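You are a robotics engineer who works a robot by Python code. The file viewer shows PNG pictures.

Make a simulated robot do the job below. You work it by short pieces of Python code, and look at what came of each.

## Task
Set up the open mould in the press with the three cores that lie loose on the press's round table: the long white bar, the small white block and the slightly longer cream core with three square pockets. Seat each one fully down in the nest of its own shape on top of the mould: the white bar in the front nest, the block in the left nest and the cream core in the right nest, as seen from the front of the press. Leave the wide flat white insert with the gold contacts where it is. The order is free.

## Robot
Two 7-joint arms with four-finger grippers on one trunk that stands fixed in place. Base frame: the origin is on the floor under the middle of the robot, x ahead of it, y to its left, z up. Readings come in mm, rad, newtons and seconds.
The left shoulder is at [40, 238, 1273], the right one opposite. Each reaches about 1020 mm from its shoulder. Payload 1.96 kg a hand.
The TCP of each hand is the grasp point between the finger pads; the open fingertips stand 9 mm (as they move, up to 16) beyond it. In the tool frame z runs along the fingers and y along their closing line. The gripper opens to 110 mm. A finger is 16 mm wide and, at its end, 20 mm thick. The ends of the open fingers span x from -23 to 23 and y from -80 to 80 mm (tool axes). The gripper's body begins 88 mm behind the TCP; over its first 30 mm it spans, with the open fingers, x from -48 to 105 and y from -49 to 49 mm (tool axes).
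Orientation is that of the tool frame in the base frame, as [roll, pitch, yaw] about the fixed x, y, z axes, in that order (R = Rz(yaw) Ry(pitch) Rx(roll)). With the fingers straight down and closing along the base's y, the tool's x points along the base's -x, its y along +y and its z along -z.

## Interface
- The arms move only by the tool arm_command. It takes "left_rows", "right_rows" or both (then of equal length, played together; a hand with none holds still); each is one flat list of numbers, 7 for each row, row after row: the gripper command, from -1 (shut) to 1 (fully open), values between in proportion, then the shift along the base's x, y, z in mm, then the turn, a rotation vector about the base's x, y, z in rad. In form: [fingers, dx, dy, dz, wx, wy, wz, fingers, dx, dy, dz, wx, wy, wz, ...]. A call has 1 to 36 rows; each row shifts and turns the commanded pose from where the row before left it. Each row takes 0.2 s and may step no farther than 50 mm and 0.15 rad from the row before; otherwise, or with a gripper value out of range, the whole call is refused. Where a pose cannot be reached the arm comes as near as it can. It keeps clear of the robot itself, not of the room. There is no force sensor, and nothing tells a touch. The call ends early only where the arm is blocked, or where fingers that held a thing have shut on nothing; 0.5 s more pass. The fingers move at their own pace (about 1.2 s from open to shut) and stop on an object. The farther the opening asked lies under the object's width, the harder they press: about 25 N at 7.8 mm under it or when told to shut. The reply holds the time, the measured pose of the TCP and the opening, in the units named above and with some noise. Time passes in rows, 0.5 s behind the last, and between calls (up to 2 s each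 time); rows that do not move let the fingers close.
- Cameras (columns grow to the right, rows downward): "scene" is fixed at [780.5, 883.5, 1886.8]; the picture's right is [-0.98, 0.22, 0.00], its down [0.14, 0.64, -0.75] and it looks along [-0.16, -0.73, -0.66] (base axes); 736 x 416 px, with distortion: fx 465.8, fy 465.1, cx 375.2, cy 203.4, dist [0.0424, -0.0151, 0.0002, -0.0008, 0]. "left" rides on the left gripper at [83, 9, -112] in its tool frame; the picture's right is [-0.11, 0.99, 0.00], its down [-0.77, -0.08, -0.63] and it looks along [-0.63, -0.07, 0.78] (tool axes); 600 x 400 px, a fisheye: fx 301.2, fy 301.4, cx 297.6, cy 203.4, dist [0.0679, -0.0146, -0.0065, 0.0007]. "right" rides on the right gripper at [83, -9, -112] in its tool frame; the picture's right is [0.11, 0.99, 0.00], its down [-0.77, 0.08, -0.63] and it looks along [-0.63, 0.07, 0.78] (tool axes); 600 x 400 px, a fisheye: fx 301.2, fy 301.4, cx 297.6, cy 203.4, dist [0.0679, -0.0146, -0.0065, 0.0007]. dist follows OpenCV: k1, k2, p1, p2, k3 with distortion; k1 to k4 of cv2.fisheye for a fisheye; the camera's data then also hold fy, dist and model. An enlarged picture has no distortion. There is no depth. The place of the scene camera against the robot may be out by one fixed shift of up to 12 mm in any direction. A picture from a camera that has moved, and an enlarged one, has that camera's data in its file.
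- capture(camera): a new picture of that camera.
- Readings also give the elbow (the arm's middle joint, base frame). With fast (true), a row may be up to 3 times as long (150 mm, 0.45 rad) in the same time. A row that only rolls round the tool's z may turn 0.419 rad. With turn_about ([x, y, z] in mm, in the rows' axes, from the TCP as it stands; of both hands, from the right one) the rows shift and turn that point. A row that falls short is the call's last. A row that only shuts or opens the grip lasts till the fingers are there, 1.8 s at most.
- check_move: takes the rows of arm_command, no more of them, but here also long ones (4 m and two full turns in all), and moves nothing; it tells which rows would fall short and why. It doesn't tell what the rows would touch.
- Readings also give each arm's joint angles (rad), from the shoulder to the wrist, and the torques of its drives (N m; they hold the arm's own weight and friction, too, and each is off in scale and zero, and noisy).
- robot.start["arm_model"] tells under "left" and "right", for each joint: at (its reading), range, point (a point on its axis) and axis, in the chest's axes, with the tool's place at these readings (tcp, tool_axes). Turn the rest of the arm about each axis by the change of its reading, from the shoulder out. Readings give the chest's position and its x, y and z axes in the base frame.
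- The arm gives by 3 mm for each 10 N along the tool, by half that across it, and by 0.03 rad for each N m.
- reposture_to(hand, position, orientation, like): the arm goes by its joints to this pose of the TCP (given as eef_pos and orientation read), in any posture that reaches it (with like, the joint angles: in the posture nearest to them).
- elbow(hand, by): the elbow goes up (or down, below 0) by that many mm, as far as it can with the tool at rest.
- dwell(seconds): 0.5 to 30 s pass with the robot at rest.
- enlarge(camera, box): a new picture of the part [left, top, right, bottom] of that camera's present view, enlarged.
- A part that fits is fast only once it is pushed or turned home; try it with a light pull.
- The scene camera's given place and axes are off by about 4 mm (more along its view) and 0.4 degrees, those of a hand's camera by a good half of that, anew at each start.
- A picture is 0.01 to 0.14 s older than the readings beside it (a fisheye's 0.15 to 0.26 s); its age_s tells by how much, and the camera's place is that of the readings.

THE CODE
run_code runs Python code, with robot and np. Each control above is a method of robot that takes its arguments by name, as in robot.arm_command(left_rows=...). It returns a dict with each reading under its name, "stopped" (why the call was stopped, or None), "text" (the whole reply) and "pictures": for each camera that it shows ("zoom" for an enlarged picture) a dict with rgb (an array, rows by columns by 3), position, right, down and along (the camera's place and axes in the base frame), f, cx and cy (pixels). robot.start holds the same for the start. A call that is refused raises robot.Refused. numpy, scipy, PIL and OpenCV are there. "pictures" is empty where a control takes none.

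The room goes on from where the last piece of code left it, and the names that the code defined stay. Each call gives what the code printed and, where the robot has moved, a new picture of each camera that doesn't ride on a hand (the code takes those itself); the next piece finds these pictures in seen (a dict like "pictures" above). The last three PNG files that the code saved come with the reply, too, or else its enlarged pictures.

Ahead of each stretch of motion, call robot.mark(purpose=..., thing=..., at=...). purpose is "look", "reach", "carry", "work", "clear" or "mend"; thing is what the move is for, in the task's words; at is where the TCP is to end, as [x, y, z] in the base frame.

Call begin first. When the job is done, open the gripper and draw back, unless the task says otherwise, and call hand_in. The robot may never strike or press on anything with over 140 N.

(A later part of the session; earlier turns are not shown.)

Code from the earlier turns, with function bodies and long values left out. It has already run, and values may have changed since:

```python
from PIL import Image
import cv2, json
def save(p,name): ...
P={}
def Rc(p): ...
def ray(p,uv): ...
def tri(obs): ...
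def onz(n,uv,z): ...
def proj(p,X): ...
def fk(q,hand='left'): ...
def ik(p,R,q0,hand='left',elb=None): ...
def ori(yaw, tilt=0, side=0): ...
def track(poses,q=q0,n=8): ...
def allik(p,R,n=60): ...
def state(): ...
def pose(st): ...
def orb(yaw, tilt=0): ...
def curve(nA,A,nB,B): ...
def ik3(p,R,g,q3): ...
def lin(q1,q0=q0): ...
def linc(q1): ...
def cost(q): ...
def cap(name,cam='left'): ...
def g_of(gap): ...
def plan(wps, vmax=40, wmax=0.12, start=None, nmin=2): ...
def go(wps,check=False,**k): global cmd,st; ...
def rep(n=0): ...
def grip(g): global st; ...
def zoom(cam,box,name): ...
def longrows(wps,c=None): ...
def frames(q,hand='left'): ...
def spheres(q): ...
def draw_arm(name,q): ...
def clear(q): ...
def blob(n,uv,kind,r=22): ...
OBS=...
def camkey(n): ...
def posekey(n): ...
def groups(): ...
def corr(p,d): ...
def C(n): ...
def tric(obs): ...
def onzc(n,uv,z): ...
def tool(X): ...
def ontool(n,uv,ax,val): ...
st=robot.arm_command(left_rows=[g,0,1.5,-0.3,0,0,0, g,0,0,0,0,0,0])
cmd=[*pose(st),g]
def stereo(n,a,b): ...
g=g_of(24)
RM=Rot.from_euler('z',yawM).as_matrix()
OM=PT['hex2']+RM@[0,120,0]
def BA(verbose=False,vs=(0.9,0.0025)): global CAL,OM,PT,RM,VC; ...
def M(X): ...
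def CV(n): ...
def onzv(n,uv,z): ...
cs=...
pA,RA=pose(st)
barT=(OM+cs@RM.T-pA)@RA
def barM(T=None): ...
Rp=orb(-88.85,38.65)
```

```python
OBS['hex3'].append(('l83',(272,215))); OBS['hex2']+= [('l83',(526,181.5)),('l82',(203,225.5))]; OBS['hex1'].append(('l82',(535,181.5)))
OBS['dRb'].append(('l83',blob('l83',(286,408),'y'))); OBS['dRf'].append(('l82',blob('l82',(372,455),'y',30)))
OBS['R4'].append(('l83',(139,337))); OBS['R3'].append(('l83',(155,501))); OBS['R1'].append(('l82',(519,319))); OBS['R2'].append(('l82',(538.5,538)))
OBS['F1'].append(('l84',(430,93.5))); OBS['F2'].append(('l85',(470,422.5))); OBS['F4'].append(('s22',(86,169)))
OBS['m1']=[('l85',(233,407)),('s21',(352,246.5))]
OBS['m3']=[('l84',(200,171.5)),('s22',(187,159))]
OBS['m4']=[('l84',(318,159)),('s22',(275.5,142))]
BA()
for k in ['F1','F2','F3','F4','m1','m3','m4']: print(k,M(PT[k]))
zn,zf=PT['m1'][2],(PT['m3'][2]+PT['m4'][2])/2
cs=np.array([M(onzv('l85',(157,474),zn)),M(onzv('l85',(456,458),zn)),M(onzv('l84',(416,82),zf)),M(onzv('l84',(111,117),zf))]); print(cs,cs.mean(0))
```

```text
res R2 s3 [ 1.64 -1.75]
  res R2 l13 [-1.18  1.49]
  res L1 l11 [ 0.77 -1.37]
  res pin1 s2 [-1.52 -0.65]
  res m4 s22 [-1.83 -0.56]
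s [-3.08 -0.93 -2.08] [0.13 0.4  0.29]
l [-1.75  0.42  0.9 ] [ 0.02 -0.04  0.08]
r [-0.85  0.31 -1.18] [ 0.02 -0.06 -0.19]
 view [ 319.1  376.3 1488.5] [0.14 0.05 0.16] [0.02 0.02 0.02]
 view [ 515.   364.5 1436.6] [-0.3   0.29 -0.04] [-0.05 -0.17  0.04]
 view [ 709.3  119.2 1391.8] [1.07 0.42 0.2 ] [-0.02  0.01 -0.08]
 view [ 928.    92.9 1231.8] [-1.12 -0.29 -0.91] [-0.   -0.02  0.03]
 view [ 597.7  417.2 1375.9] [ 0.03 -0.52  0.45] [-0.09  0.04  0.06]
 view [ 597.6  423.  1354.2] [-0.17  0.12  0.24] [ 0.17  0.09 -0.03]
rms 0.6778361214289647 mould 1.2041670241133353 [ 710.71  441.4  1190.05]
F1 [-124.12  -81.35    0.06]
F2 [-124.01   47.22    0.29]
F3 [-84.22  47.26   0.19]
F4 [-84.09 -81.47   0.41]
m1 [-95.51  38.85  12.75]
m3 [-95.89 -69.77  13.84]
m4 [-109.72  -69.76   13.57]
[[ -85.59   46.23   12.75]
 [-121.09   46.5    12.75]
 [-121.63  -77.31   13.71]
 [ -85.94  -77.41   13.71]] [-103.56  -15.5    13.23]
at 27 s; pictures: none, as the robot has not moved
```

```python
robot.mark(purpose='carry',thing='long white bar',at=(cmd[0]+[0,-1.3,2.4]).tolist())
g2=g_of(50)
st=robot.arm_command(left_rows=[g,0,-1.3,2.4,0,0,0, g2,0,0,0,0,0,0]); cmd[0]=cmd[0]+[0,-1.3,2.4]; cmd[2]=g2; rep(2)
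zoom('left',[150,50,450,350],'l90'); zoom('scene',[390,322,450,356],'s23'); zoom('scene',[385,278,445,312],'s24')
```

```text
rows 2 stopped None t 27.8 pos [ 605.8  417.  1216.9] err [-0.5 -0.7  1. ] rot err deg [ 0.32 -0.11 -0.15] gap 51.2
  q [ 2.02  1.06 -1.95  1.34 -1.26  1.76 -1.87] tau [19.98 -9.15 10.22 -2.57  1.16  0.34 -0.11] elbow [259.6, 609.7, 1364.4]
at 28 s; pictures: scene, l90.png, s23.png, s24.png
```

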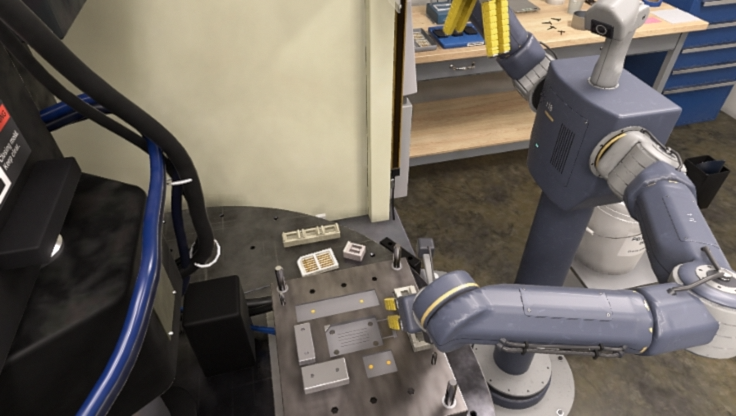

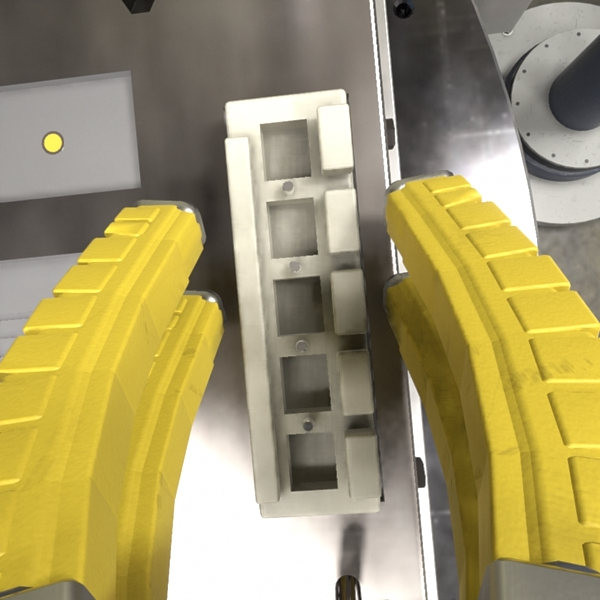

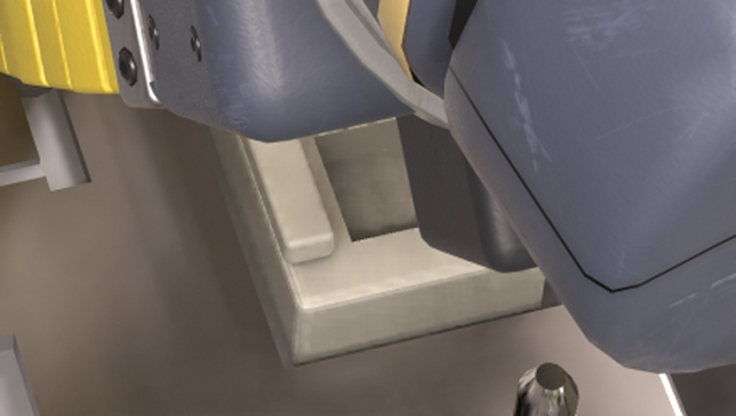

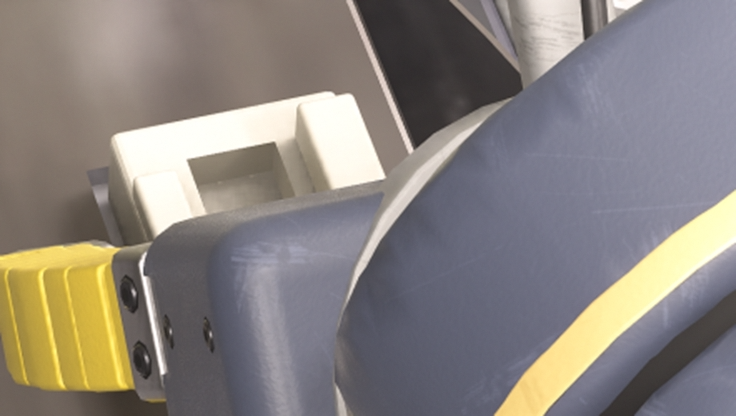

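```python
zoom('left',[100,20,230,150],'l92'); zoom('left',[25,55,145,175],'l93'); zoom('left',[235,65,365,195],'l94'); zoom('left',[245,215,375,345],'l95')
def trk(a,b,uv,r=16,s=30):
    A=cv2.cvtColor(P[a]['rgb'],cv2.COLOR_RGB2GRAY).astype(np.float32);B=cv2.cvtColor(P[b]['rgb'],cv2.COLOR_RGB2GRAY).astype(np.float32)
    uv=tuple(map(float,uv)); T=cv2.getRectSubPix(A,(2*r+1,2*r+1),uv); S=cv2.getRectSubPix(B,(2*(r+s)+1,)*2,uv)
    m=cv2.matchTemplate(S,T,cv2.TM_CCOEFF_NORMED); j,i=np.unravel_index(m[1:-1,1:-1].argmax(),(2*s-1,2*s-1)); j+=1;i+=1
    sub=lambda a,b,c:0.5*(a-c)/(a-2*b+c)
    return (uv[0]+i-s+sub(*m[j,i-1:i+2]),uv[1]+j-s+sub(*m[j-1:j+2,i])),m.max()
mp={'l82':'l92','l83':'l93','l84':'l94','l85':'l95','s21':'s23','s22':'s24'}
for k in list(OBS):
    new=[]
    for n,uv in OBS[k]:
        if n in mp and (n[0]=='l' or k[0]=='m'):
            u,sc=trk(n,mp[n],uv,r=36 if k[0] in 'hd' else 12); print(k,mp[n],np.array(u)-uv,round(sc,2))
            if sc>0.9: new.append((mp[n],u))
    if k[0]=='m': OBS['n'+k[1:]]=new
    else: OBS[k]+=new
BA()
for k in ['F1','F2','F3','F4','dFR','dFL','m1','m3','m4','n1','n3','n4']: print(k,M(PT[k]))
# body height of the bar from the hover picture
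def onplane(n,uv,ax,val):
    o,d=ray(CV(n),uv); o=M(o); d=d@RM; return o+d*(val-o[ax])/d[ax]
print(onplane('s18',(420,170),1,42.6),onplane('s18',(420,229),1,42.6))
print('nest depth',onplane('l93',(139,340),0,94.8),onplane('l83',(155,501),0,94.8),onplane('l83',(175,500),0,94.8),onplane('l83',(139,337),0,94.8),onplane('l83',(160,342),0,94.8))
Image.fromarray(P['s18']['rgb'][120:300,270:590]).resize((1280,720),Image.LANCZOS).save('o.png')
```

```text
dRf l92 [-1.63  5.91] 0.99
dRb l93 [1.55 4.62] 0.96
hex1 l92 [-2.72  7.13] 1.0
hex2 l93 [-0.5   5.88] 0.99
hex2 l92 [-0.6   7.26] 0.99
hex3 l93 [1.68 5.85] 0.99
F1 l94 [-29.47  15.29] 0.77
F2 l95 [-5.58  4.83] 0.97
R1 l92 [-2.72  6.59] 0.98
R2 l92 [-2.78  5.37] 1.0
R3 l93 [2.77 4.12] 1.0
R4 l93 [2.69 5.  ] 0.96
m1 l95 [ 0.49 -4.2 ] 0.99
m1 s23 [-0.53 -5.88] 0.99
m3 l94 [3.08 6.37] 1.0
m3 s24 [-0.12 -0.22] 1.0
m4 l94 [1.25 6.55] 0.99
m4 s24 [-0.39 -0.23] 1.0
  res dRf l82 [-2.93 -1.02]
  res dRb l83 [-1.8  -0.25]
  res hex1 l82 [-3.03 -1.49]
  res hex1 l92 [1.11 2.25]
  res hex2 l83 [-2.31 -0.67]
  res hex2 l82 [-2.71 -0.91]
  res hex2 l93 [1.55 1.19]
  res hex2 l92 [2.06 1.47]
  res hex3 l93 [1.96 0.76]
  res F1 l11 [-0.62  1.45]
  res F2 l95 [ 0.06 -2.2 ]
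  res R1 l82 [-3.19 -1.57]
  res R1 l92 [1.02 1.21]
  res R2 s3 [ 1.44 -1.84]
  res R2 l13 [-1.15  1.13]
  res R2 l82 [-3.14 -1.03]
  res R4 l93 [ 2.08 -0.21]
  res L1 l11 [ 0.85 -1.28]
  res pin1 s2 [-1.46 -0.68]
s [-3.41 -0.59 -2.52] [0.14 0.4  0.26]
l [-1.73  0.25  1.38] [ 0.01 -0.04  0.06]
r [-1.02  0.28 -1.  ] [ 0.04 -0.06 -0.2 ]
 view [ 319.1  376.3 1488.5] [ 0.07  0.07 -0.1 ] [0.04 0.03 0.02]
 view [ 515.   364.5 1436.6] [-0.38  0.34 -0.21] [-0.06 -0.18  0.03]
 view [ 709.3  119.2 1391.8] [1.18 0.28 0.23] [-0.04  0.01 -0.08]
 view [ 928.    92.9 1231.8] [-1.01 -0.44 -0.74] [ 0.01 -0.01  0.03]
 view [ 597.7  417.2 1375.9] [-0.16 -0.33  0.44] [-0.06  0.07  0.04]
 view [ 597.6  423.  1354.2] [0.03 0.13 0.64] [ 0.12  0.04 -0.02]
rms 0.9590362248388156 mould 1.225702383332028 [ 710.93  441.34 1189.46]
F1 [-124.33  -81.12    0.06]
F2 [-124.16   47.39    0.35]
F3 [-84.31  47.43   0.22]
F4 [-84.18 -81.41   0.45]
dFR [-104.    -55.77   -3.86]
dFL [-104.16   21.71   -3.63]
m1 [-95.71  38.91  12.59]
m3 [-96.13 -69.62  13.84]
m4 [-109.93  -69.5    13.78]
n1 [-96.03  38.14  12.72]
n3 [-96.53 -70.86  12.24]
n4 [-110.4   -70.82   12.04]
[-102.75   42.6    33.77] [-103.82   42.6    19.31]
nest depth [ 94.8  -96.75   0.89] [ 94.8  -58.99  -0.24] [ 94.8  -59.78  -4.24] [ 94.8  -96.5   -0.14] [ 94.8  -96.77  -4.22]
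at 28 s; pictures: l94.png, l95.png, o.png
```

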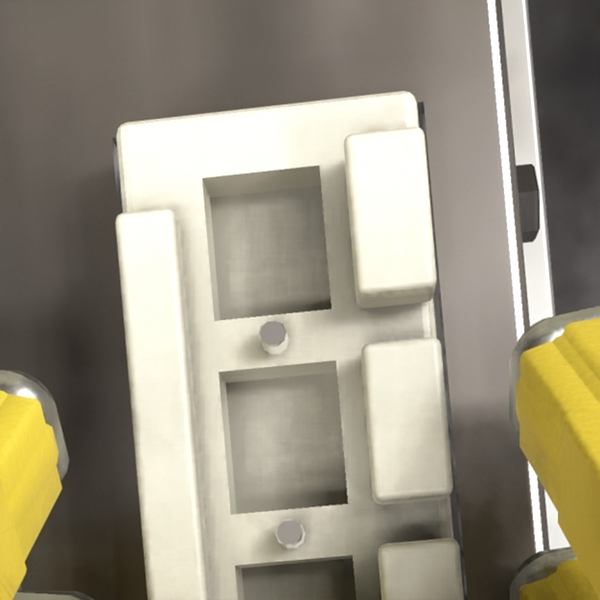

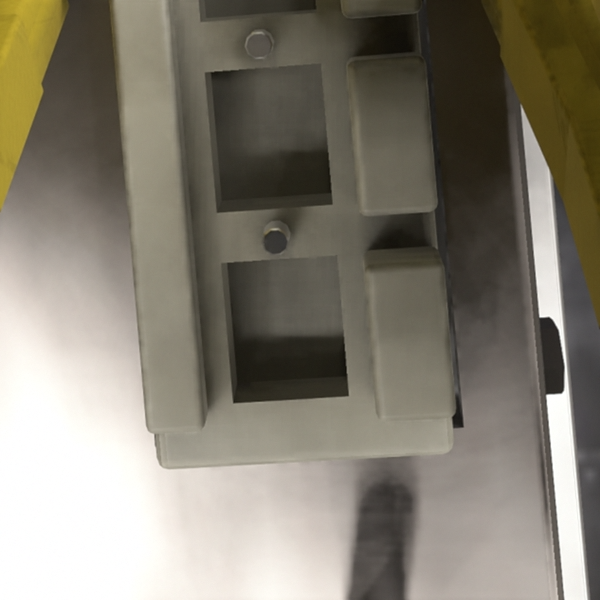

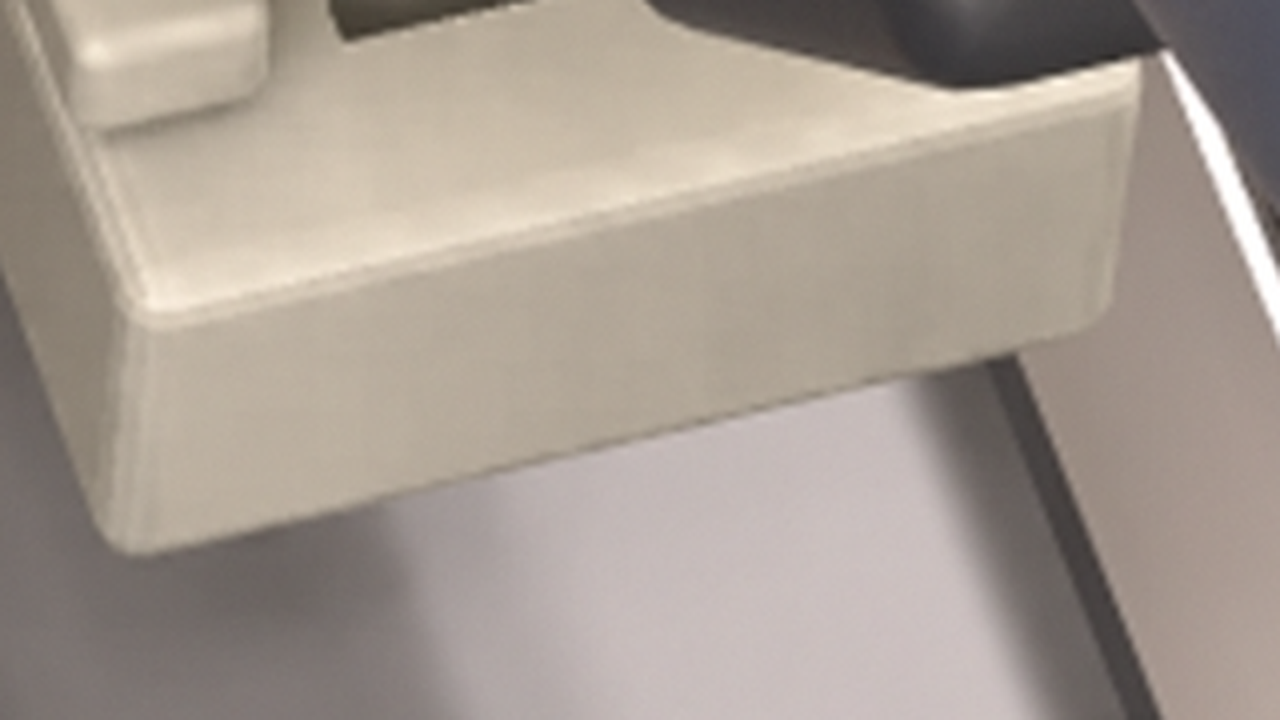

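```python
def groups():
    G=[];idx={}
    for n in sorted({n for o in OBS.values() for n,_ in o}):
        if n[0]!='l': continue
        for i,c in enumerate(G):
            if np.linalg.norm(c-P[n]['position'])<0.25: idx[n]=i;break
        else: G.append(np.array(P[n]['position'])); idx[n]=len(G)-1
    return G,idx
def CV(n):
    d=CAL[n[0]].copy()
    for a,v in VC:
        if np.linalg.norm(a-P[n]['position'])<0.25: d=d+v; break
    return corr(P[n],d)
BA()
for k in ['F1','F2','F3','F4','dFR','dFL','k1','k3','k4','m1','m3','m4','n1','n3','n4']: print(k,M(PT[k]))
for k in ['h2','h3','bk1','bk2','bk3','bk4','pin1']: print(k,PT[k])
print(onplane('s18',(420,174.2),1,42.6),onplane('s18',(420,231.7),1,42.6))
Image.fromarray(P['r4']['rgb'][160:260,285:405]).resize((960,800),Image.LANCZOS).save('o.png')
Image.fromarray(P['s12']['rgb'][240:370,350:490]).resize((1120,1040),Image.LANCZOS).save('o2.png')
```

```text
res R2 s3 [ 1.58 -1.87]
  res R2 l13 [-1.1   1.33]
  res L1 l11 [ 0.79 -1.33]
  res pin1 s2 [-1.52 -0.64]
  res m4 s22 [-1.94 -0.57]
s [-3.36 -1.16 -2.1 ] [0.12 0.41 0.3 ]
l [-1.71  0.39  1.06] [ 0.01 -0.06  0.09]
r [-0.81  0.3  -1.14] [ 0.01 -0.05 -0.17]
 view [ 319.1  376.3 1488.5] [0.14 0.2  0.02] [0.02 0.05 0.03]
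 view [ 515.   364.5 1436.6] [-0.34  0.28 -0.25] [-0.06 -0.18  0.04]
 view [ 709.3  119.2 1391.8] [1.04 0.42 0.1 ] [-0.02  0.01 -0.08]
 view [ 928.    92.9 1231.8] [-1.15 -0.28 -1.  ] [-0.   -0.02  0.03]
 view [ 597.7  417.2 1375.9] [-0.06 -0.43  0.33] [-0.08  0.04  0.05]
 view [ 597.6  423.  1354.2] [-0.38  0.22 -0.01] [ 0.16  0.13 -0.03]
 view [ 597.5  422.2 1356. ] [ 0.38 -0.34  1.04] [-0.01 -0.07 -0.01]
rms 0.6524523959109847 mould 1.1942805479866199 [ 710.82  441.46 1190.09]
F1 [-124.12  -81.34    0.08]
F2 [-123.98   47.26    0.34]
F3 [-84.2   47.29   0.24]
F4 [-84.08 -81.45   0.4 ]
dFR [-103.89  -55.83   -3.89]
dFL [-104.04   21.59   -3.63]
k1 [-96.16  34.87  34.32]
k3 [-95.57 -74.55  33.04]
k4 [-109.57  -74.56   32.86]
m1 [-95.48  38.88  12.8 ]
m3 [-95.88 -69.78  13.81]
m4 [-109.71  -69.78   13.52]
n1 [-95.98  37.86  12.46]
n3 [-96.47 -70.78  12.24]
n4 [-110.28  -70.66   12.18]
h2 [ 900.33   11.79 1019.48]
h3 [ 835.89  -84.97 1019.22]
bk1 [ 926.52  108.92 1035.4 ]
bk2 [ 925.66   95.26 1034.85]
bk3 [1034.93  102.29 1035.44]
bk4 [1034.27   88.53 1034.93]
pin1 [ 945.83  100.84 1038.84]
[-102.63   42.6    32.97] [-103.67   42.6    18.88]
at 28 s; pictures: o.png, o2.png
```

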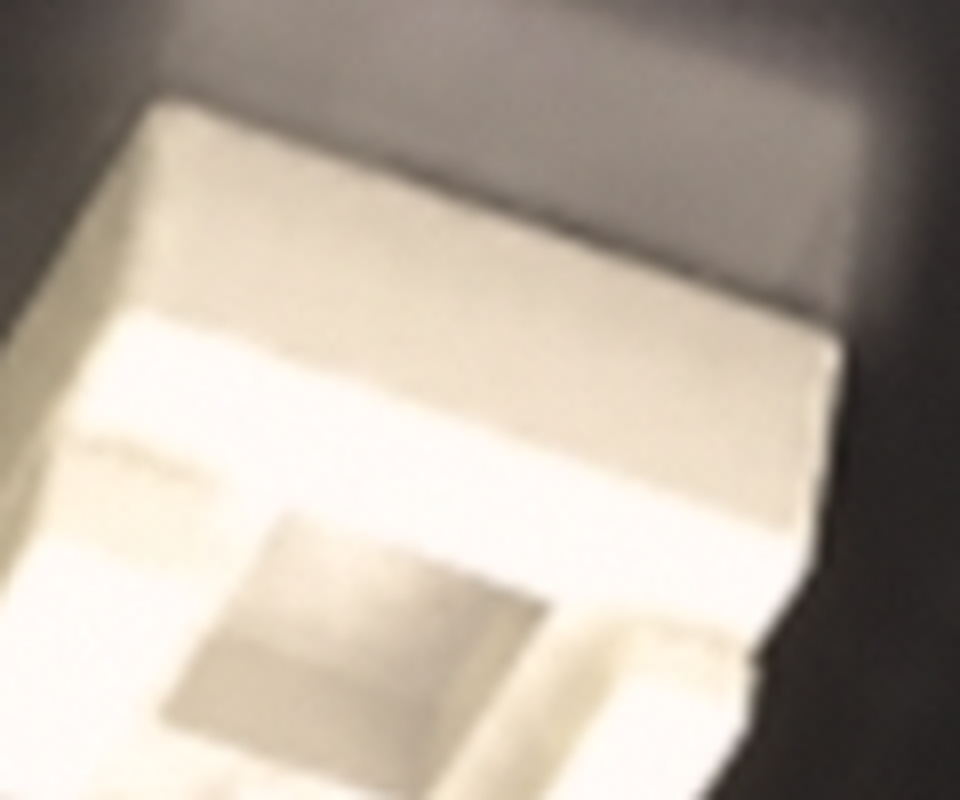

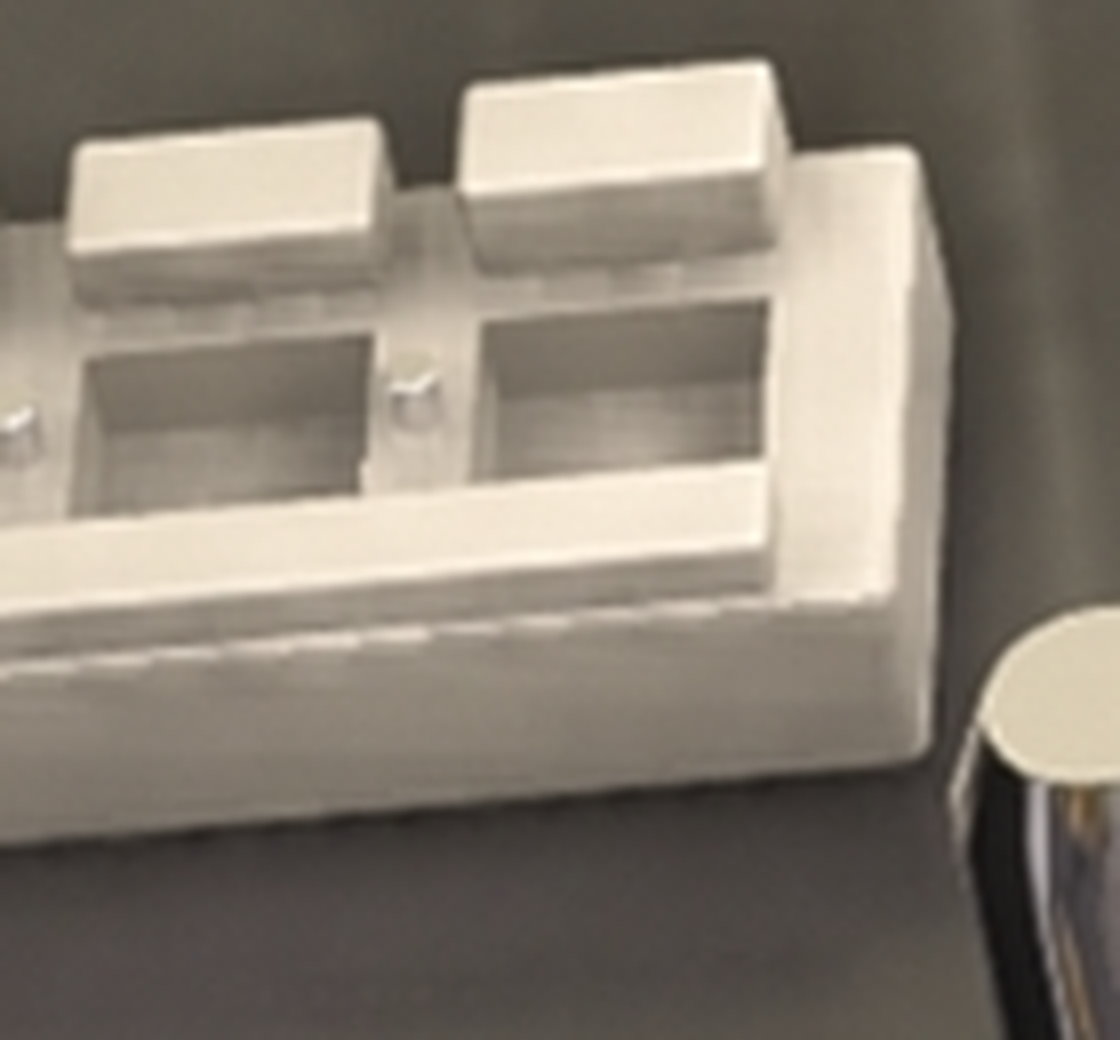

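```python
for z in [1039.5]:
    cs=np.array([onzc('r5',uv,z) for uv in [(313,143),(418,178),(288,500),(192,471)]]); print(cs,cs.mean(0),np.degrees(np.arctan2(*((cs[2]+cs[3]-cs[0]-cs[1])[[1,0]]))))
print(tric([('s1',(349,92)),('r5',(301,241))]),tric([('s1',(405,83)),('r5',(323,175))]),tric([('s1',(123,133)),('r5',(220,463))]))
cc=cs.mean(0); g=g_of(52); Rcm=orb(1.0)
robot.mark(purpose='reach',thing='cream core',at=[float(cc[0]),float(cc[1]),1041])
W=[(cmd[0]+[0,4,45],Rp,g),((640,340,1305),orb(-62,26),g),((700,150,1270),orb(-22,8),g),((cc[0]-6,cc[1]+14,1150),orb(-1),g),((cc[0],cc[1],1080),Rcm,g)]
X,RR=go(W,check=True)
q=np.array(st['left_joint angles']); o=[]
for x,r in zip(X,RR):
    q,_,_=ik(x,r.as_matrix(),q); o.append(min(clear(q).values()))
print(o,q)
if min(o)>20:
    go(W); cap('l100'); zoom('left',[160,0,440,280],'l101')
    Image.fromarray(P['l101']['rgb']).resize((1200,1200),Image.LANCZOS).save('l101.png'); zoom('scene',[365,280,465,360],'s25')
```

```text
[[ 677.13   -5.98 1039.5 ]
 [ 675.69   27.16 1039.5 ]
 [ 818.96   30.12 1039.5 ]
 [ 820.07   -3.49 1039.5 ]] [ 747.96   11.95 1039.5 ] 1.0919133958102858
(array([ 713.51,    1.58, 1039.29]), array([0.05, 0.05])) (array([ 688.27,    0.28, 1037.89]), array([0.26, 0.26])) (array([ 812.78,    4.27, 1039.1 ]), array([0.15, 0.15]))
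20 every row is in reach
[81, 95, 122, 147, 170, 194, 213, 228, 218, 211, 210, 215, 223, 214, 200, 179, 161, 145, 128, 116, 111] [ 1.8   0.01 -2.07  0.85 -1.55  1.64  0.25]
rows 20 stopped None t 32.2 pos [ 749.4   11.2 1080.2] err [ 1.44 -0.75  0.2 ] rot err deg [0.09 0.23 0.15] gap 51.2
  q [ 1.81  0.   -2.09  0.83 -1.53  1.65  0.24] tau [30.03  0.37  6.78 -5.53  0.01 -0.14 -0.05] elbow [472.9, 212.8, 1358.6]
at 32 s; pictures: scene, l100.png, l101.png, s25.png
```

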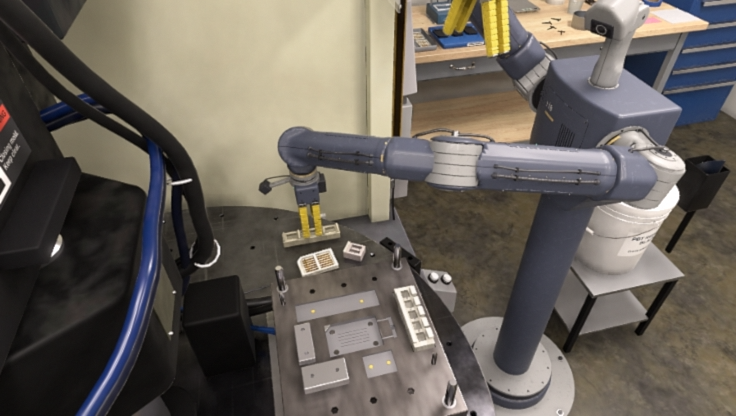

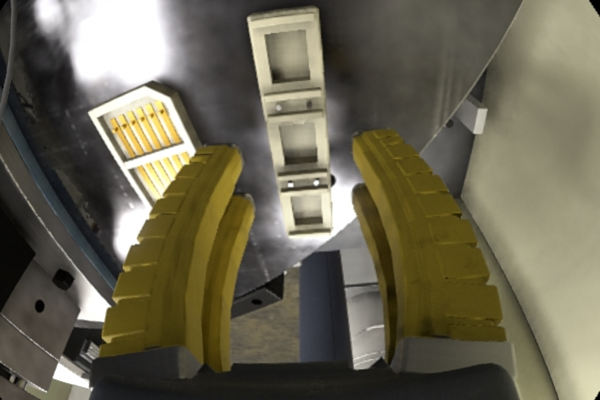

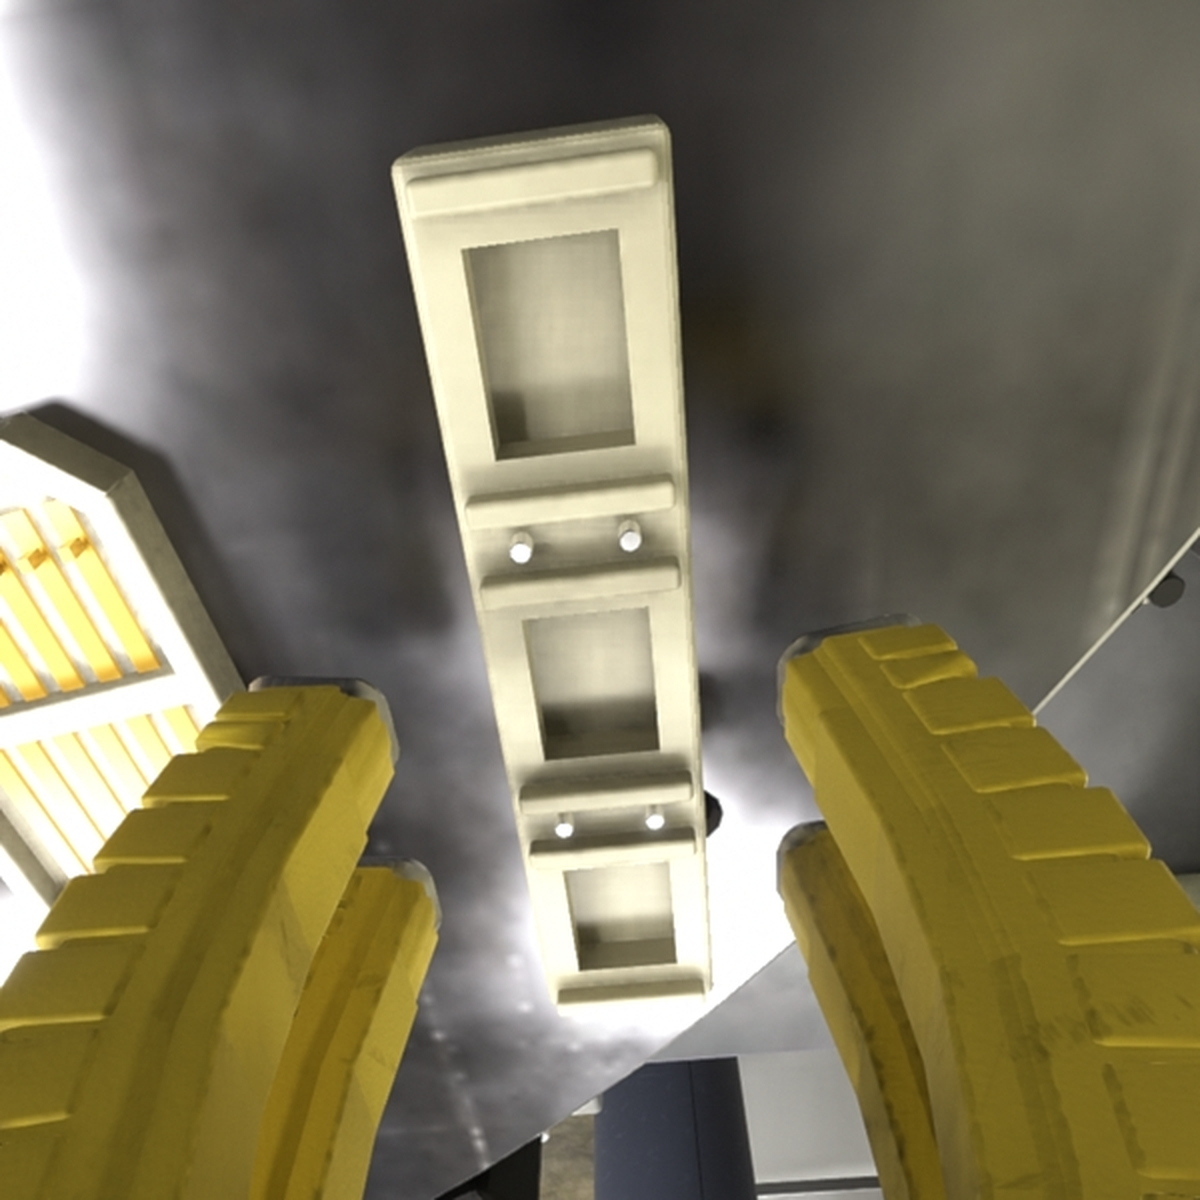

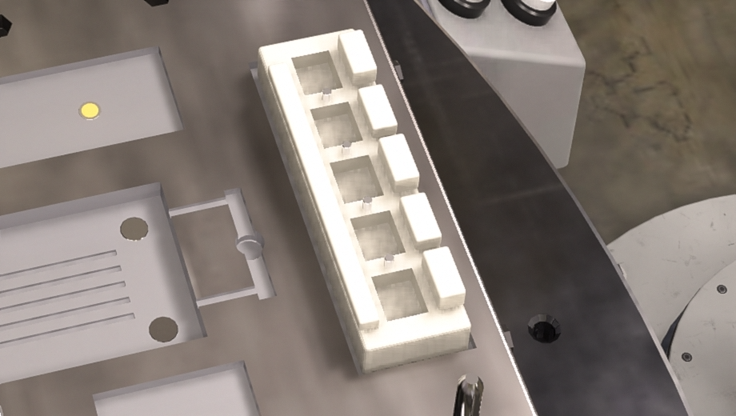

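```python
h=lambda u,v:((u-0.5)/2,(v-0.5)/2)
OBS['c1']=[('l101',h(618,228)),('r5',(220,463)),('s1',(123,133))]
OBS['c2']=[('l101',h(461,249)),('r5',(274,479))]
OBS['c3']=[('l101',h(668,861)),('r5',(301,241)),('s1',(349,92))]
OBS['c4']=[('l101',h(563,870)),('r5',(362,260))]
OBS['c5']=[('l101',h(677,963)),('r5',(323,175)),('s1',(407,83))]
OBS['c6']=[('l101',h(578,971)),('r5',(386,195))]
BA()
for k in ['c1','c2','c3','c4','c5','c6','h1','h2','h3']: print(k,PT[k])
zt=np.mean([PT['c%d'%i][2] for i in range(1,7)])
uvs=[h(461,249),h(618,228),h(677,963),h(578,971)]
cs=np.array([onzv('l101',uv,zt) for uv in uvs]); print(cs,cs.mean(0),np.degrees(np.arctan2(*((cs[0]+cs[1]-cs[2]-cs[3])[[1,0]]))))
def toread(n,X):
    a=CV(n);b=C(n); return b['position']+((X-a['position'])@Rc(a))@Rc(b).T
cr=toread('l101',cs); print(cr,cr.mean(0),np.degrees(np.arctan2(*((cr[0]+cr[1]-cr[2]-cr[3])[[1,0]]))))
print(onzv('l101',h(390,165),zt),onzv('l101',h(671,126),zt))
```

```text
res R2 s3 [ 1.58 -1.87]
  res R2 l13 [-1.1   1.32]
  res L1 l11 [ 0.79 -1.33]
  res pin1 s2 [-1.48 -0.61]
  res m3 s22 [-1.33 -0.7 ]
  res m4 s22 [-1.96 -0.57]
s [-3.44 -0.92 -2.26] [0.13 0.41 0.29]
l [-1.77  0.31  1.19] [ 0.01 -0.04  0.08]
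r [-0.82  0.14 -1.14] [ 0.01 -0.07 -0.16]
 view [ 319.1  376.3 1488.5] [ 0.15  0.21 -0.04] [0.03 0.03 0.04]
 view [ 832.3    3.3 1191. ] [-0.3   0.08 -0.02] [-0.02  0.03 -0.06]
 view [ 515.   364.5 1436.6] [-0.29  0.27 -0.26] [-0.06 -0.18  0.05]
 view [ 709.3  119.2 1391.8] [1.23 0.4  0.08] [-0.02  0.01 -0.07]
 view [ 928.    92.9 1231.8] [-0.93 -0.36 -0.93] [ 0.01 -0.01  0.04]
 view [ 597.7  417.2 1375.9] [-0.07 -0.43  0.35] [-0.08  0.04  0.06]
 view [ 597.6  423.  1354.2] [-0.39  0.22  0.03] [ 0.17  0.12 -0.02]
 view [ 597.5  422.2 1356. ] [ 0.38 -0.34  1.08] [-0.   -0.08 -0.  ]
rms 0.6440376614607258 mould 1.1990963092128883 [ 710.91  441.34 1189.87]
c1 [ 812.9     3.73 1038.81]
c2 [ 812.37   23.03 1038.76]
c3 [ 713.73    1.32 1038.83]
c4 [ 713.02   20.99 1038.22]
c5 [ 687.69    0.31 1038.16]
c6 [ 686.79   20.26 1037.81]
h1 [ 608.59  106.62 1019.  ]
h2 [ 900.51   11.52 1019.22]
h3 [ 836.04  -85.28 1018.99]
[[ 812.33   23.22 1038.43]
 [ 812.83    3.53 1038.43]
 [ 687.83    0.54 1038.43]
 [ 687.37   20.36 1038.43]] [ 750.09   11.91 1038.43] 1.3409973838907672
[[ 812.43   22.89 1038.36]
 [ 812.9     3.2  1038.36]
 [ 687.9     0.35 1038.32]
 [ 687.46   20.18 1038.31]] [ 750.17   11.65 1038.34] 1.272338781390635
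[ 821.62   30.26 1038.43] [ 822.43   -3.38 1038.43]
at 32 s; pictures: none, as the robot has not moved
```

```python
Rcm=orb(1.15)
go([((749.3,11.8,1040.3),Rcm,g)],vmax=20)
g=g_of(22); grip(g)
zoom('left',[160,0,440,280],'l102'); zoom('scene',[270,205,355,260],'s26')
```

```text
rows 2 stopped None t 33.1 pos [ 749.2   10.4 1040.6] err [-0.1 -1.4  0.3] rot err deg [ 0.09  0.23 -0.  ] gap 51.2
  q [ 1.75  0.01 -2.09  0.84 -1.55  1.59  0.27] tau [29.71 -0.55  7.11 -5.51 -0.02  0.04 -0.16] elbow [477.7, 214.1, 1337.4]
rows 1 stopped None t 34.0 pos [ 749.1    9.8 1042.9] err [-0.2 -2.   2.6] rot err deg [-0.03  0.23 -0.  ] gap 31.7
  q [ 1.75  0.01 -2.09  0.84 -1.55  1.59  0.27] tau [28.25 -0.21  6.5  -5.43 -0.01 -0.18 -0.12] elbow [476.0, 213.9, 1338.5]
at 34 s; pictures: scene, l102.png, s26.png
```

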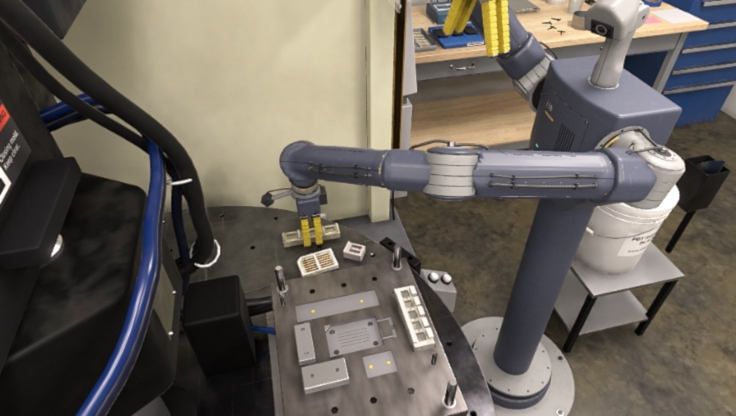

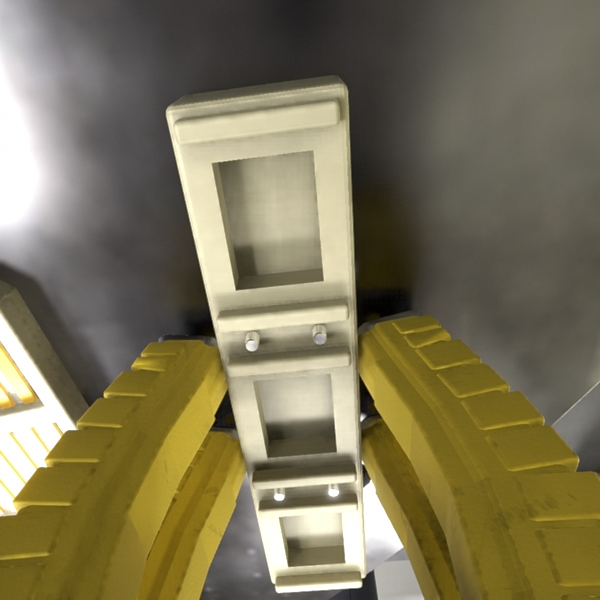

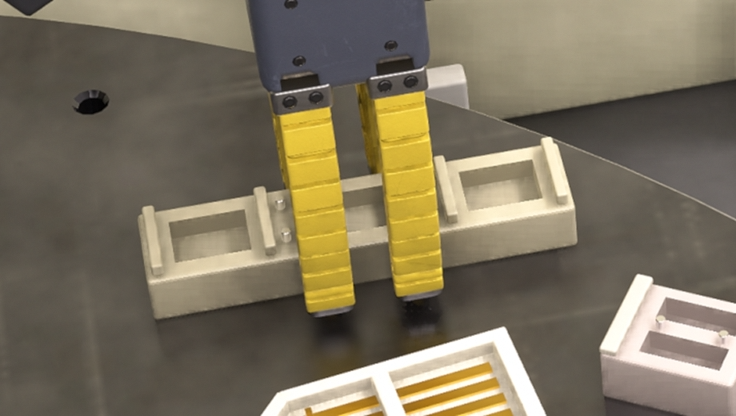

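```python
nR=OM+RM@[19.9,-78,0]; print(nR)
robot.mark(purpose='carry',thing='cream core',at=[float(nR[0]),float(nR[1]),1210])
go([((747,13,1085),Rcm,g)],vmax=20)
zoom('left',[160,0,440,280],'l103')
d=[np.array(trk('l102','l103',uv)[0])-uv for uv in [(212,163),(314,150),(323,282),(288,566)]]; print(d)
if np.abs(d).max()<3 and st['stopped'] is None:
    W=[((735,60,1190),Rcm,g),((718,200,1275),Rcm,g),((726,335,1272),Rcm,g),((nR[0],nR[1]+0.3,1228),Rcm,g)]
    go(W,check=True,vmax=36); go(W,vmax=36)
    cap('l110'); zoom('left',[160,0,440,280],'l111'); zoom('scene',[280,260,400,335],'s27')
```

```text
[ 732.44  363.78 1189.87]
rows 3 stopped None t 35.1 pos [ 745.8   10.7 1085.2] err [-1.2 -2.3  0.2] rot err deg [ 0.09  0.12 -0.12] gap 30.1
  q [ 1.82  0.01 -2.08  0.86 -1.54  1.65  0.25] tau [30.61  0.23  7.06 -6.49  0.03  0.02 -0.14] elbow [475.2, 217.3, 1362.8]
[array([ 0.39, -0.41]), array([-0.05, -0.3 ]), array([ 0.03, -0.88]), array([ 0.08, -1.11])]
15 every row is in reach
rows 15 stopped None t 38.6 pos [ 731.8  361.6 1228.6] err [-0.64 -2.48  0.6 ] rot err deg [ 0.09  0.12 -0.12] gap 30.1
  q [ 2.08  0.52 -2.21  0.97 -1.61  1.87 -0.28] tau [27.11 -5.51  8.22 -7.01  0.11 -0.15 -0.14] elbow [396.6, 435.6, 1449.2]
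at 39 s; pictures: scene, l110.png, l111.png, s27.png
```

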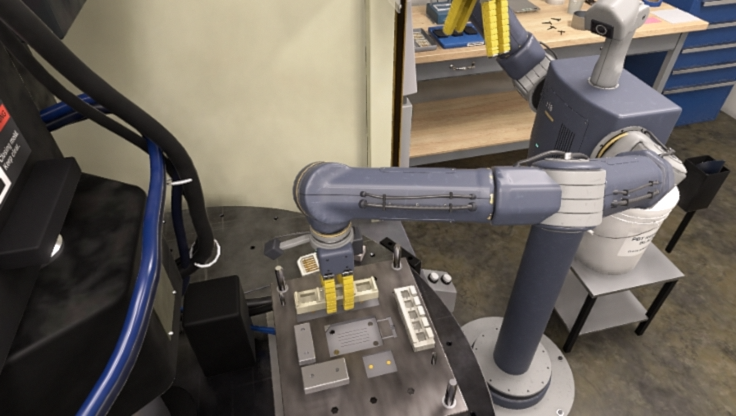

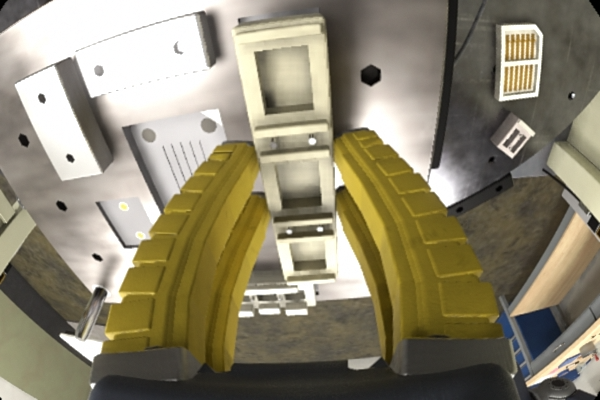

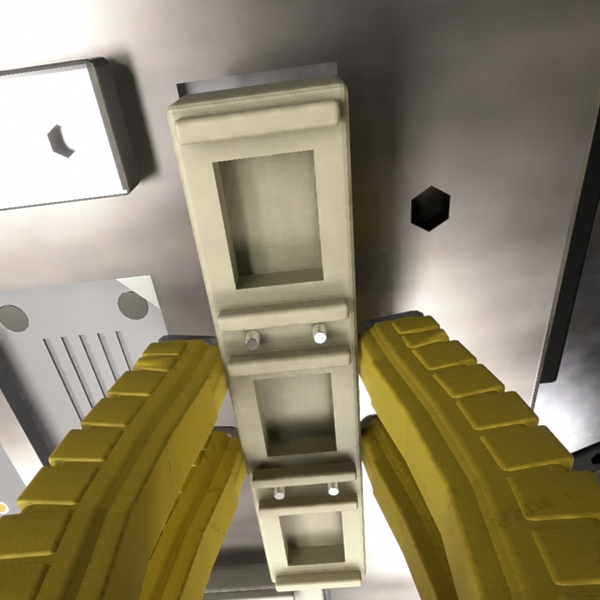

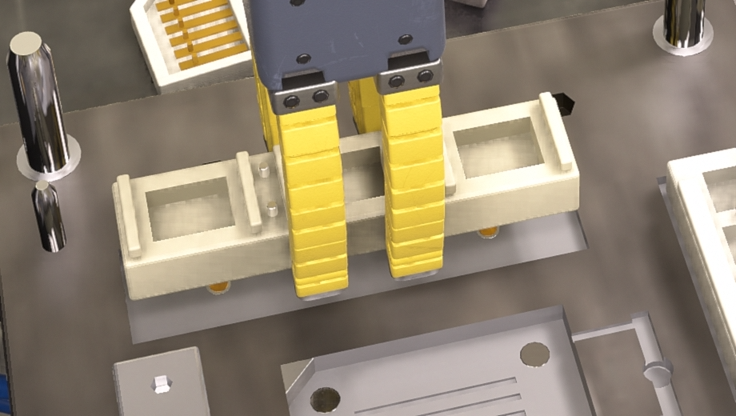

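```python
zoom('scene',[288,280,336,320],'s28'); zoom('scene',[345,268,393,308],'s29'); zoom('left',[225,0,385,160],'l112'); zoom('left',[262,210,352,300],'l113'); zoom('left',[85,170,175,260],'l114')
Image.fromarray(np.vstack([P['s28']['rgb'],P['s29']['rgb']])).save('o1.png');Image.fromarray(np.hstack([P['l112']['rgb'],P['l113']['rgb']])).save('o2.png'); save(P['l114'],'l114.png')
```

```text
at 39 s; pictures: o1.png, o2.png, l114.png
```

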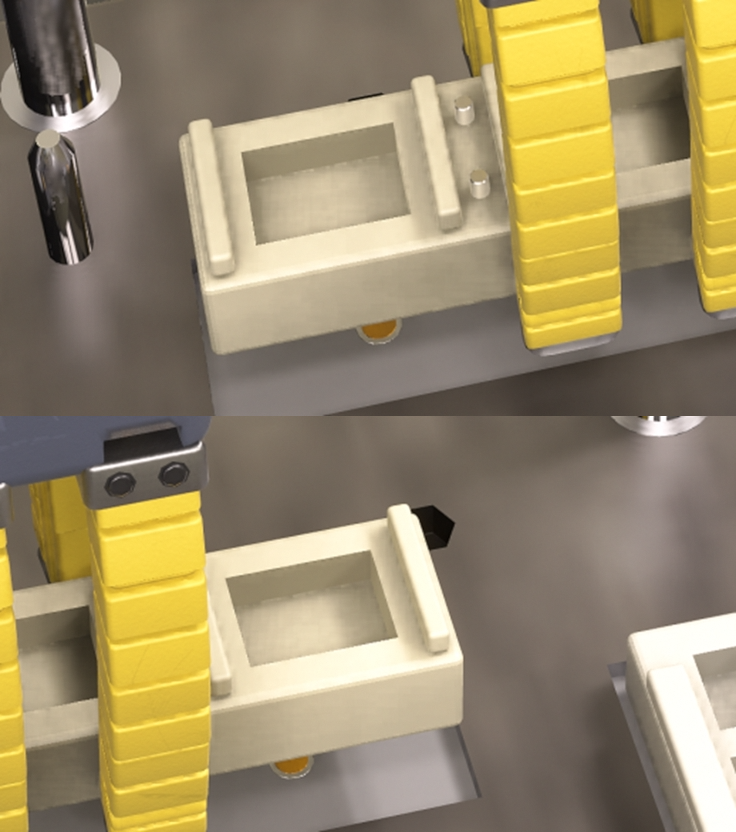

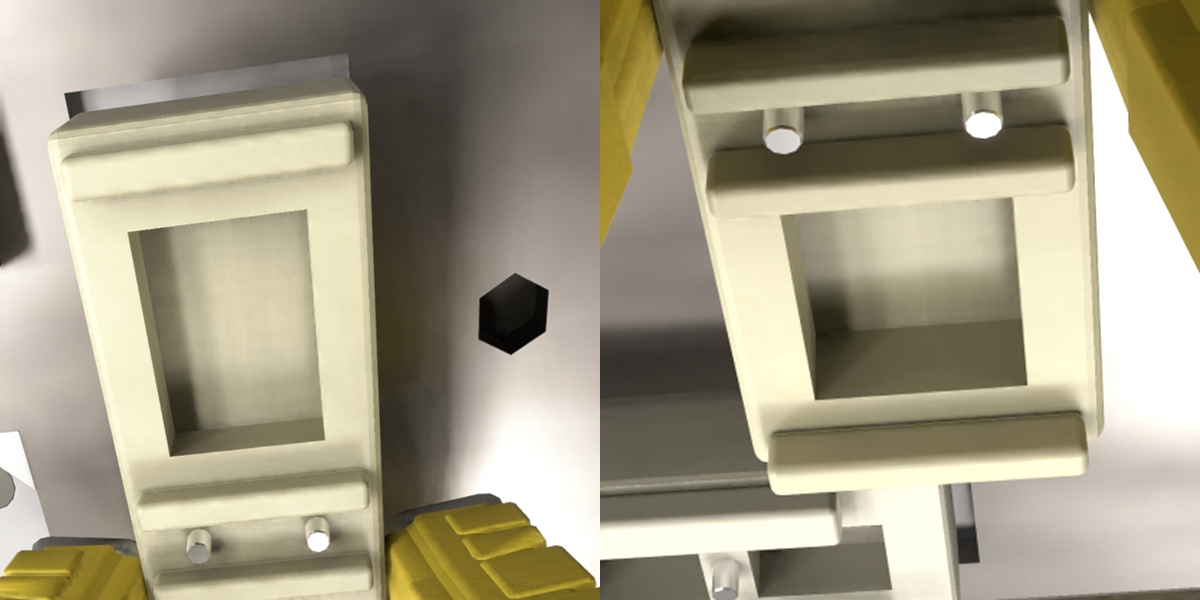

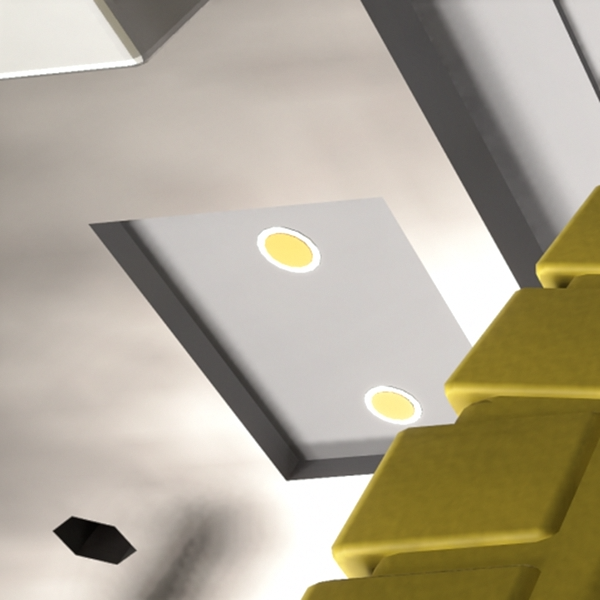

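```python
OBS['R3'].append(('l112',(64,93))); OBS['R4'].append(('l112',(347,53))); OBS['hex3'].append(('l112',(513.5,313.5)))
OBS['F1'].append(('l113',(379.5,562))); OBS['R2'].append(('s29',(482,381)))
OBS['R2']=[o for o in OBS['R2'] if o[0]!='s3']
OBS['dLb'].append(('l114',(289,249))); OBS['dLf'].append(('l114',(393,405.5))); OBS['L3'].append(('l114',(89,224))); OBS['L2'].append(('l114',(286,480))); OBS['L4'].append(('l114',(383,197)))
OBS['e1']=[('l112',(307,209.5)),('s28',(241.5,151.5))]
OBS['e2']=[('l112',(127.5,232)),('s28',(256,245))]
OBS['e3']=[('l113',(214,400)),('s29',(398.5,221))]
OBS['e4']=[('l113',(428,385)),('s29',(369.5,134.5))]
OBS['e5']=[('l112',(325,440)),('s28',(393,122))]
OBS['e6']=[('l112',(169,457)),('s28',(411.5,214))]
BA()
for k in ['R1','R2','R3','R4','dRf','dRb','e1','e2','e3','e4','e5','e6']: print(k,M(PT[k]))
cs=np.array([M(PT['e%d'%i]) for i in range(1,5)]); print(cs.mean(0),np.mean([M(PT['R%d'%i]) for i in range(1,5)],0))
pA,RA=pose(st); crT=(OM+cs@RM.T-pA)@RA
print(onplane('s28',(300,273),1,cs.mean(0)[1]+17),onplane('s28',(305,337),1,cs.mean(0)[1]+17))
```

```text
res R2 l13 [-1.07  1.28]
  res L1 l11 [ 0.8  -1.33]
  res pin1 s2 [-1.48 -0.68]
  res m4 s22 [-1.84 -0.56]
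s [-2.32 -1.56 -3.65] [0.14 0.37 0.25]
l [-1.27  0.46 -0.12] [ 0.02 -0.05  0.05]
r [-0.76  0.23 -2.3 ] [ 0.   -0.06 -0.21]
 view [ 319.1  376.3 1488.5] [-0.08  0.24 -0.16] [0.03 0.04 0.02]
 view [ 832.3    3.3 1191. ] [-0.66  0.62  0.4 ] [-0.06  0.02 -0.08]
 view [ 515.   364.5 1436.6] [-0.19  0.64 -0.06] [-0.07 -0.15  0.02]
 view [ 813.3  355.5 1340. ] [ 1.01 -1.13 -1.77] [ 0.09 -0.02  0.14]
 view [ 709.3  119.2 1391.8] [0.61 0.54 0.13] [-0.02  0.01 -0.09]
 view [ 928.    92.9 1231.8] [-1.58 -0.42 -0.8 ] [ 0.   -0.03  0.02]
 view [ 597.7  417.2 1375.9] [ 0.05 -0.39  0.44] [-0.09  0.06  0.05]
 view [ 597.6  423.  1354.2] [-0.2   0.25  0.22] [ 0.16  0.12 -0.03]
 view [ 597.5  422.2 1356. ] [ 0.55 -0.36  1.24] [-0.02 -0.07 -0.02]
rms 0.6377796468562317 mould 1.2349735083904851 [ 710.25  441.56 1190.89]
R1 [-55.04 -96.97  -0.09]
R2 [-55.02 -59.08  -0.07]
R3 [ 94.83 -58.91   0.07]
R4 [ 94.88 -96.7    0.03]
dRf [-24.99 -77.98  -3.82]
dRb [ 65.01 -77.99  -3.78]
e1 [ 83.45 -89.53  35.62]
e2 [ 83.54 -69.56  35.73]
e3 [-42.51 -69.24  35.55]
e4 [-42.4  -89.26  35.54]
e5 [ 57.49 -89.49  35.57]
e6 [ 57.51 -69.42  35.74]
[ 20.52 -79.4   35.61] [ 19.91 -77.92  -0.02]
[ 77.22 -62.4   35.35] [ 78.07 -62.4   17.92]
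at 39 s; pictures: none, as the robot has not moved
```

```python
Rcm=orb(1.33); c0=cmd[0].copy()
go([(c0+[-0.6,1.45,-11],Rcm,g),(c0+[-0.6,1.45,-23],Rcm,g)],vmax=7)
print(*barM(crT))
zoom('scene',[288,280,336,320],'s30'); zoom('scene',[345,268,393,308],'s31'); zoom('left',[225,0,385,160],'l122'); zoom('left',[262,210,352,300],'l123')
Image.fromarray(np.vstack([P['s30']['rgb'],P['s31']['rgb']])).save('o1.png');Image.fromarray(np.hstack([P['l122']['rgb'],P['l123']['rgb']])).save('o2.png')
```

```text
rows 5 stopped None t 39.8 pos [ 732.3  363.9 1208.8] err [ 0.46 -1.63  3.8 ] rot err deg [-0.03  0.11 -0.18] gap 31.6
  q [ 2.06  0.54 -2.2   1.   -1.61  1.83 -0.25] tau [23.5  -5.34  7.11 -4.4   0.22 -0.2  -0.03] elbow [395.3, 443.6, 1438.5]
[[ 84.01 -87.12  15.84]
 [ 84.06 -67.15  15.91]
 [-41.98 -67.08  15.72]
 [-41.84 -87.1   15.75]] [ 21.06 -77.11  15.81]
at 40 s; pictures: scene, l123.png, o1.png, o2.png
```

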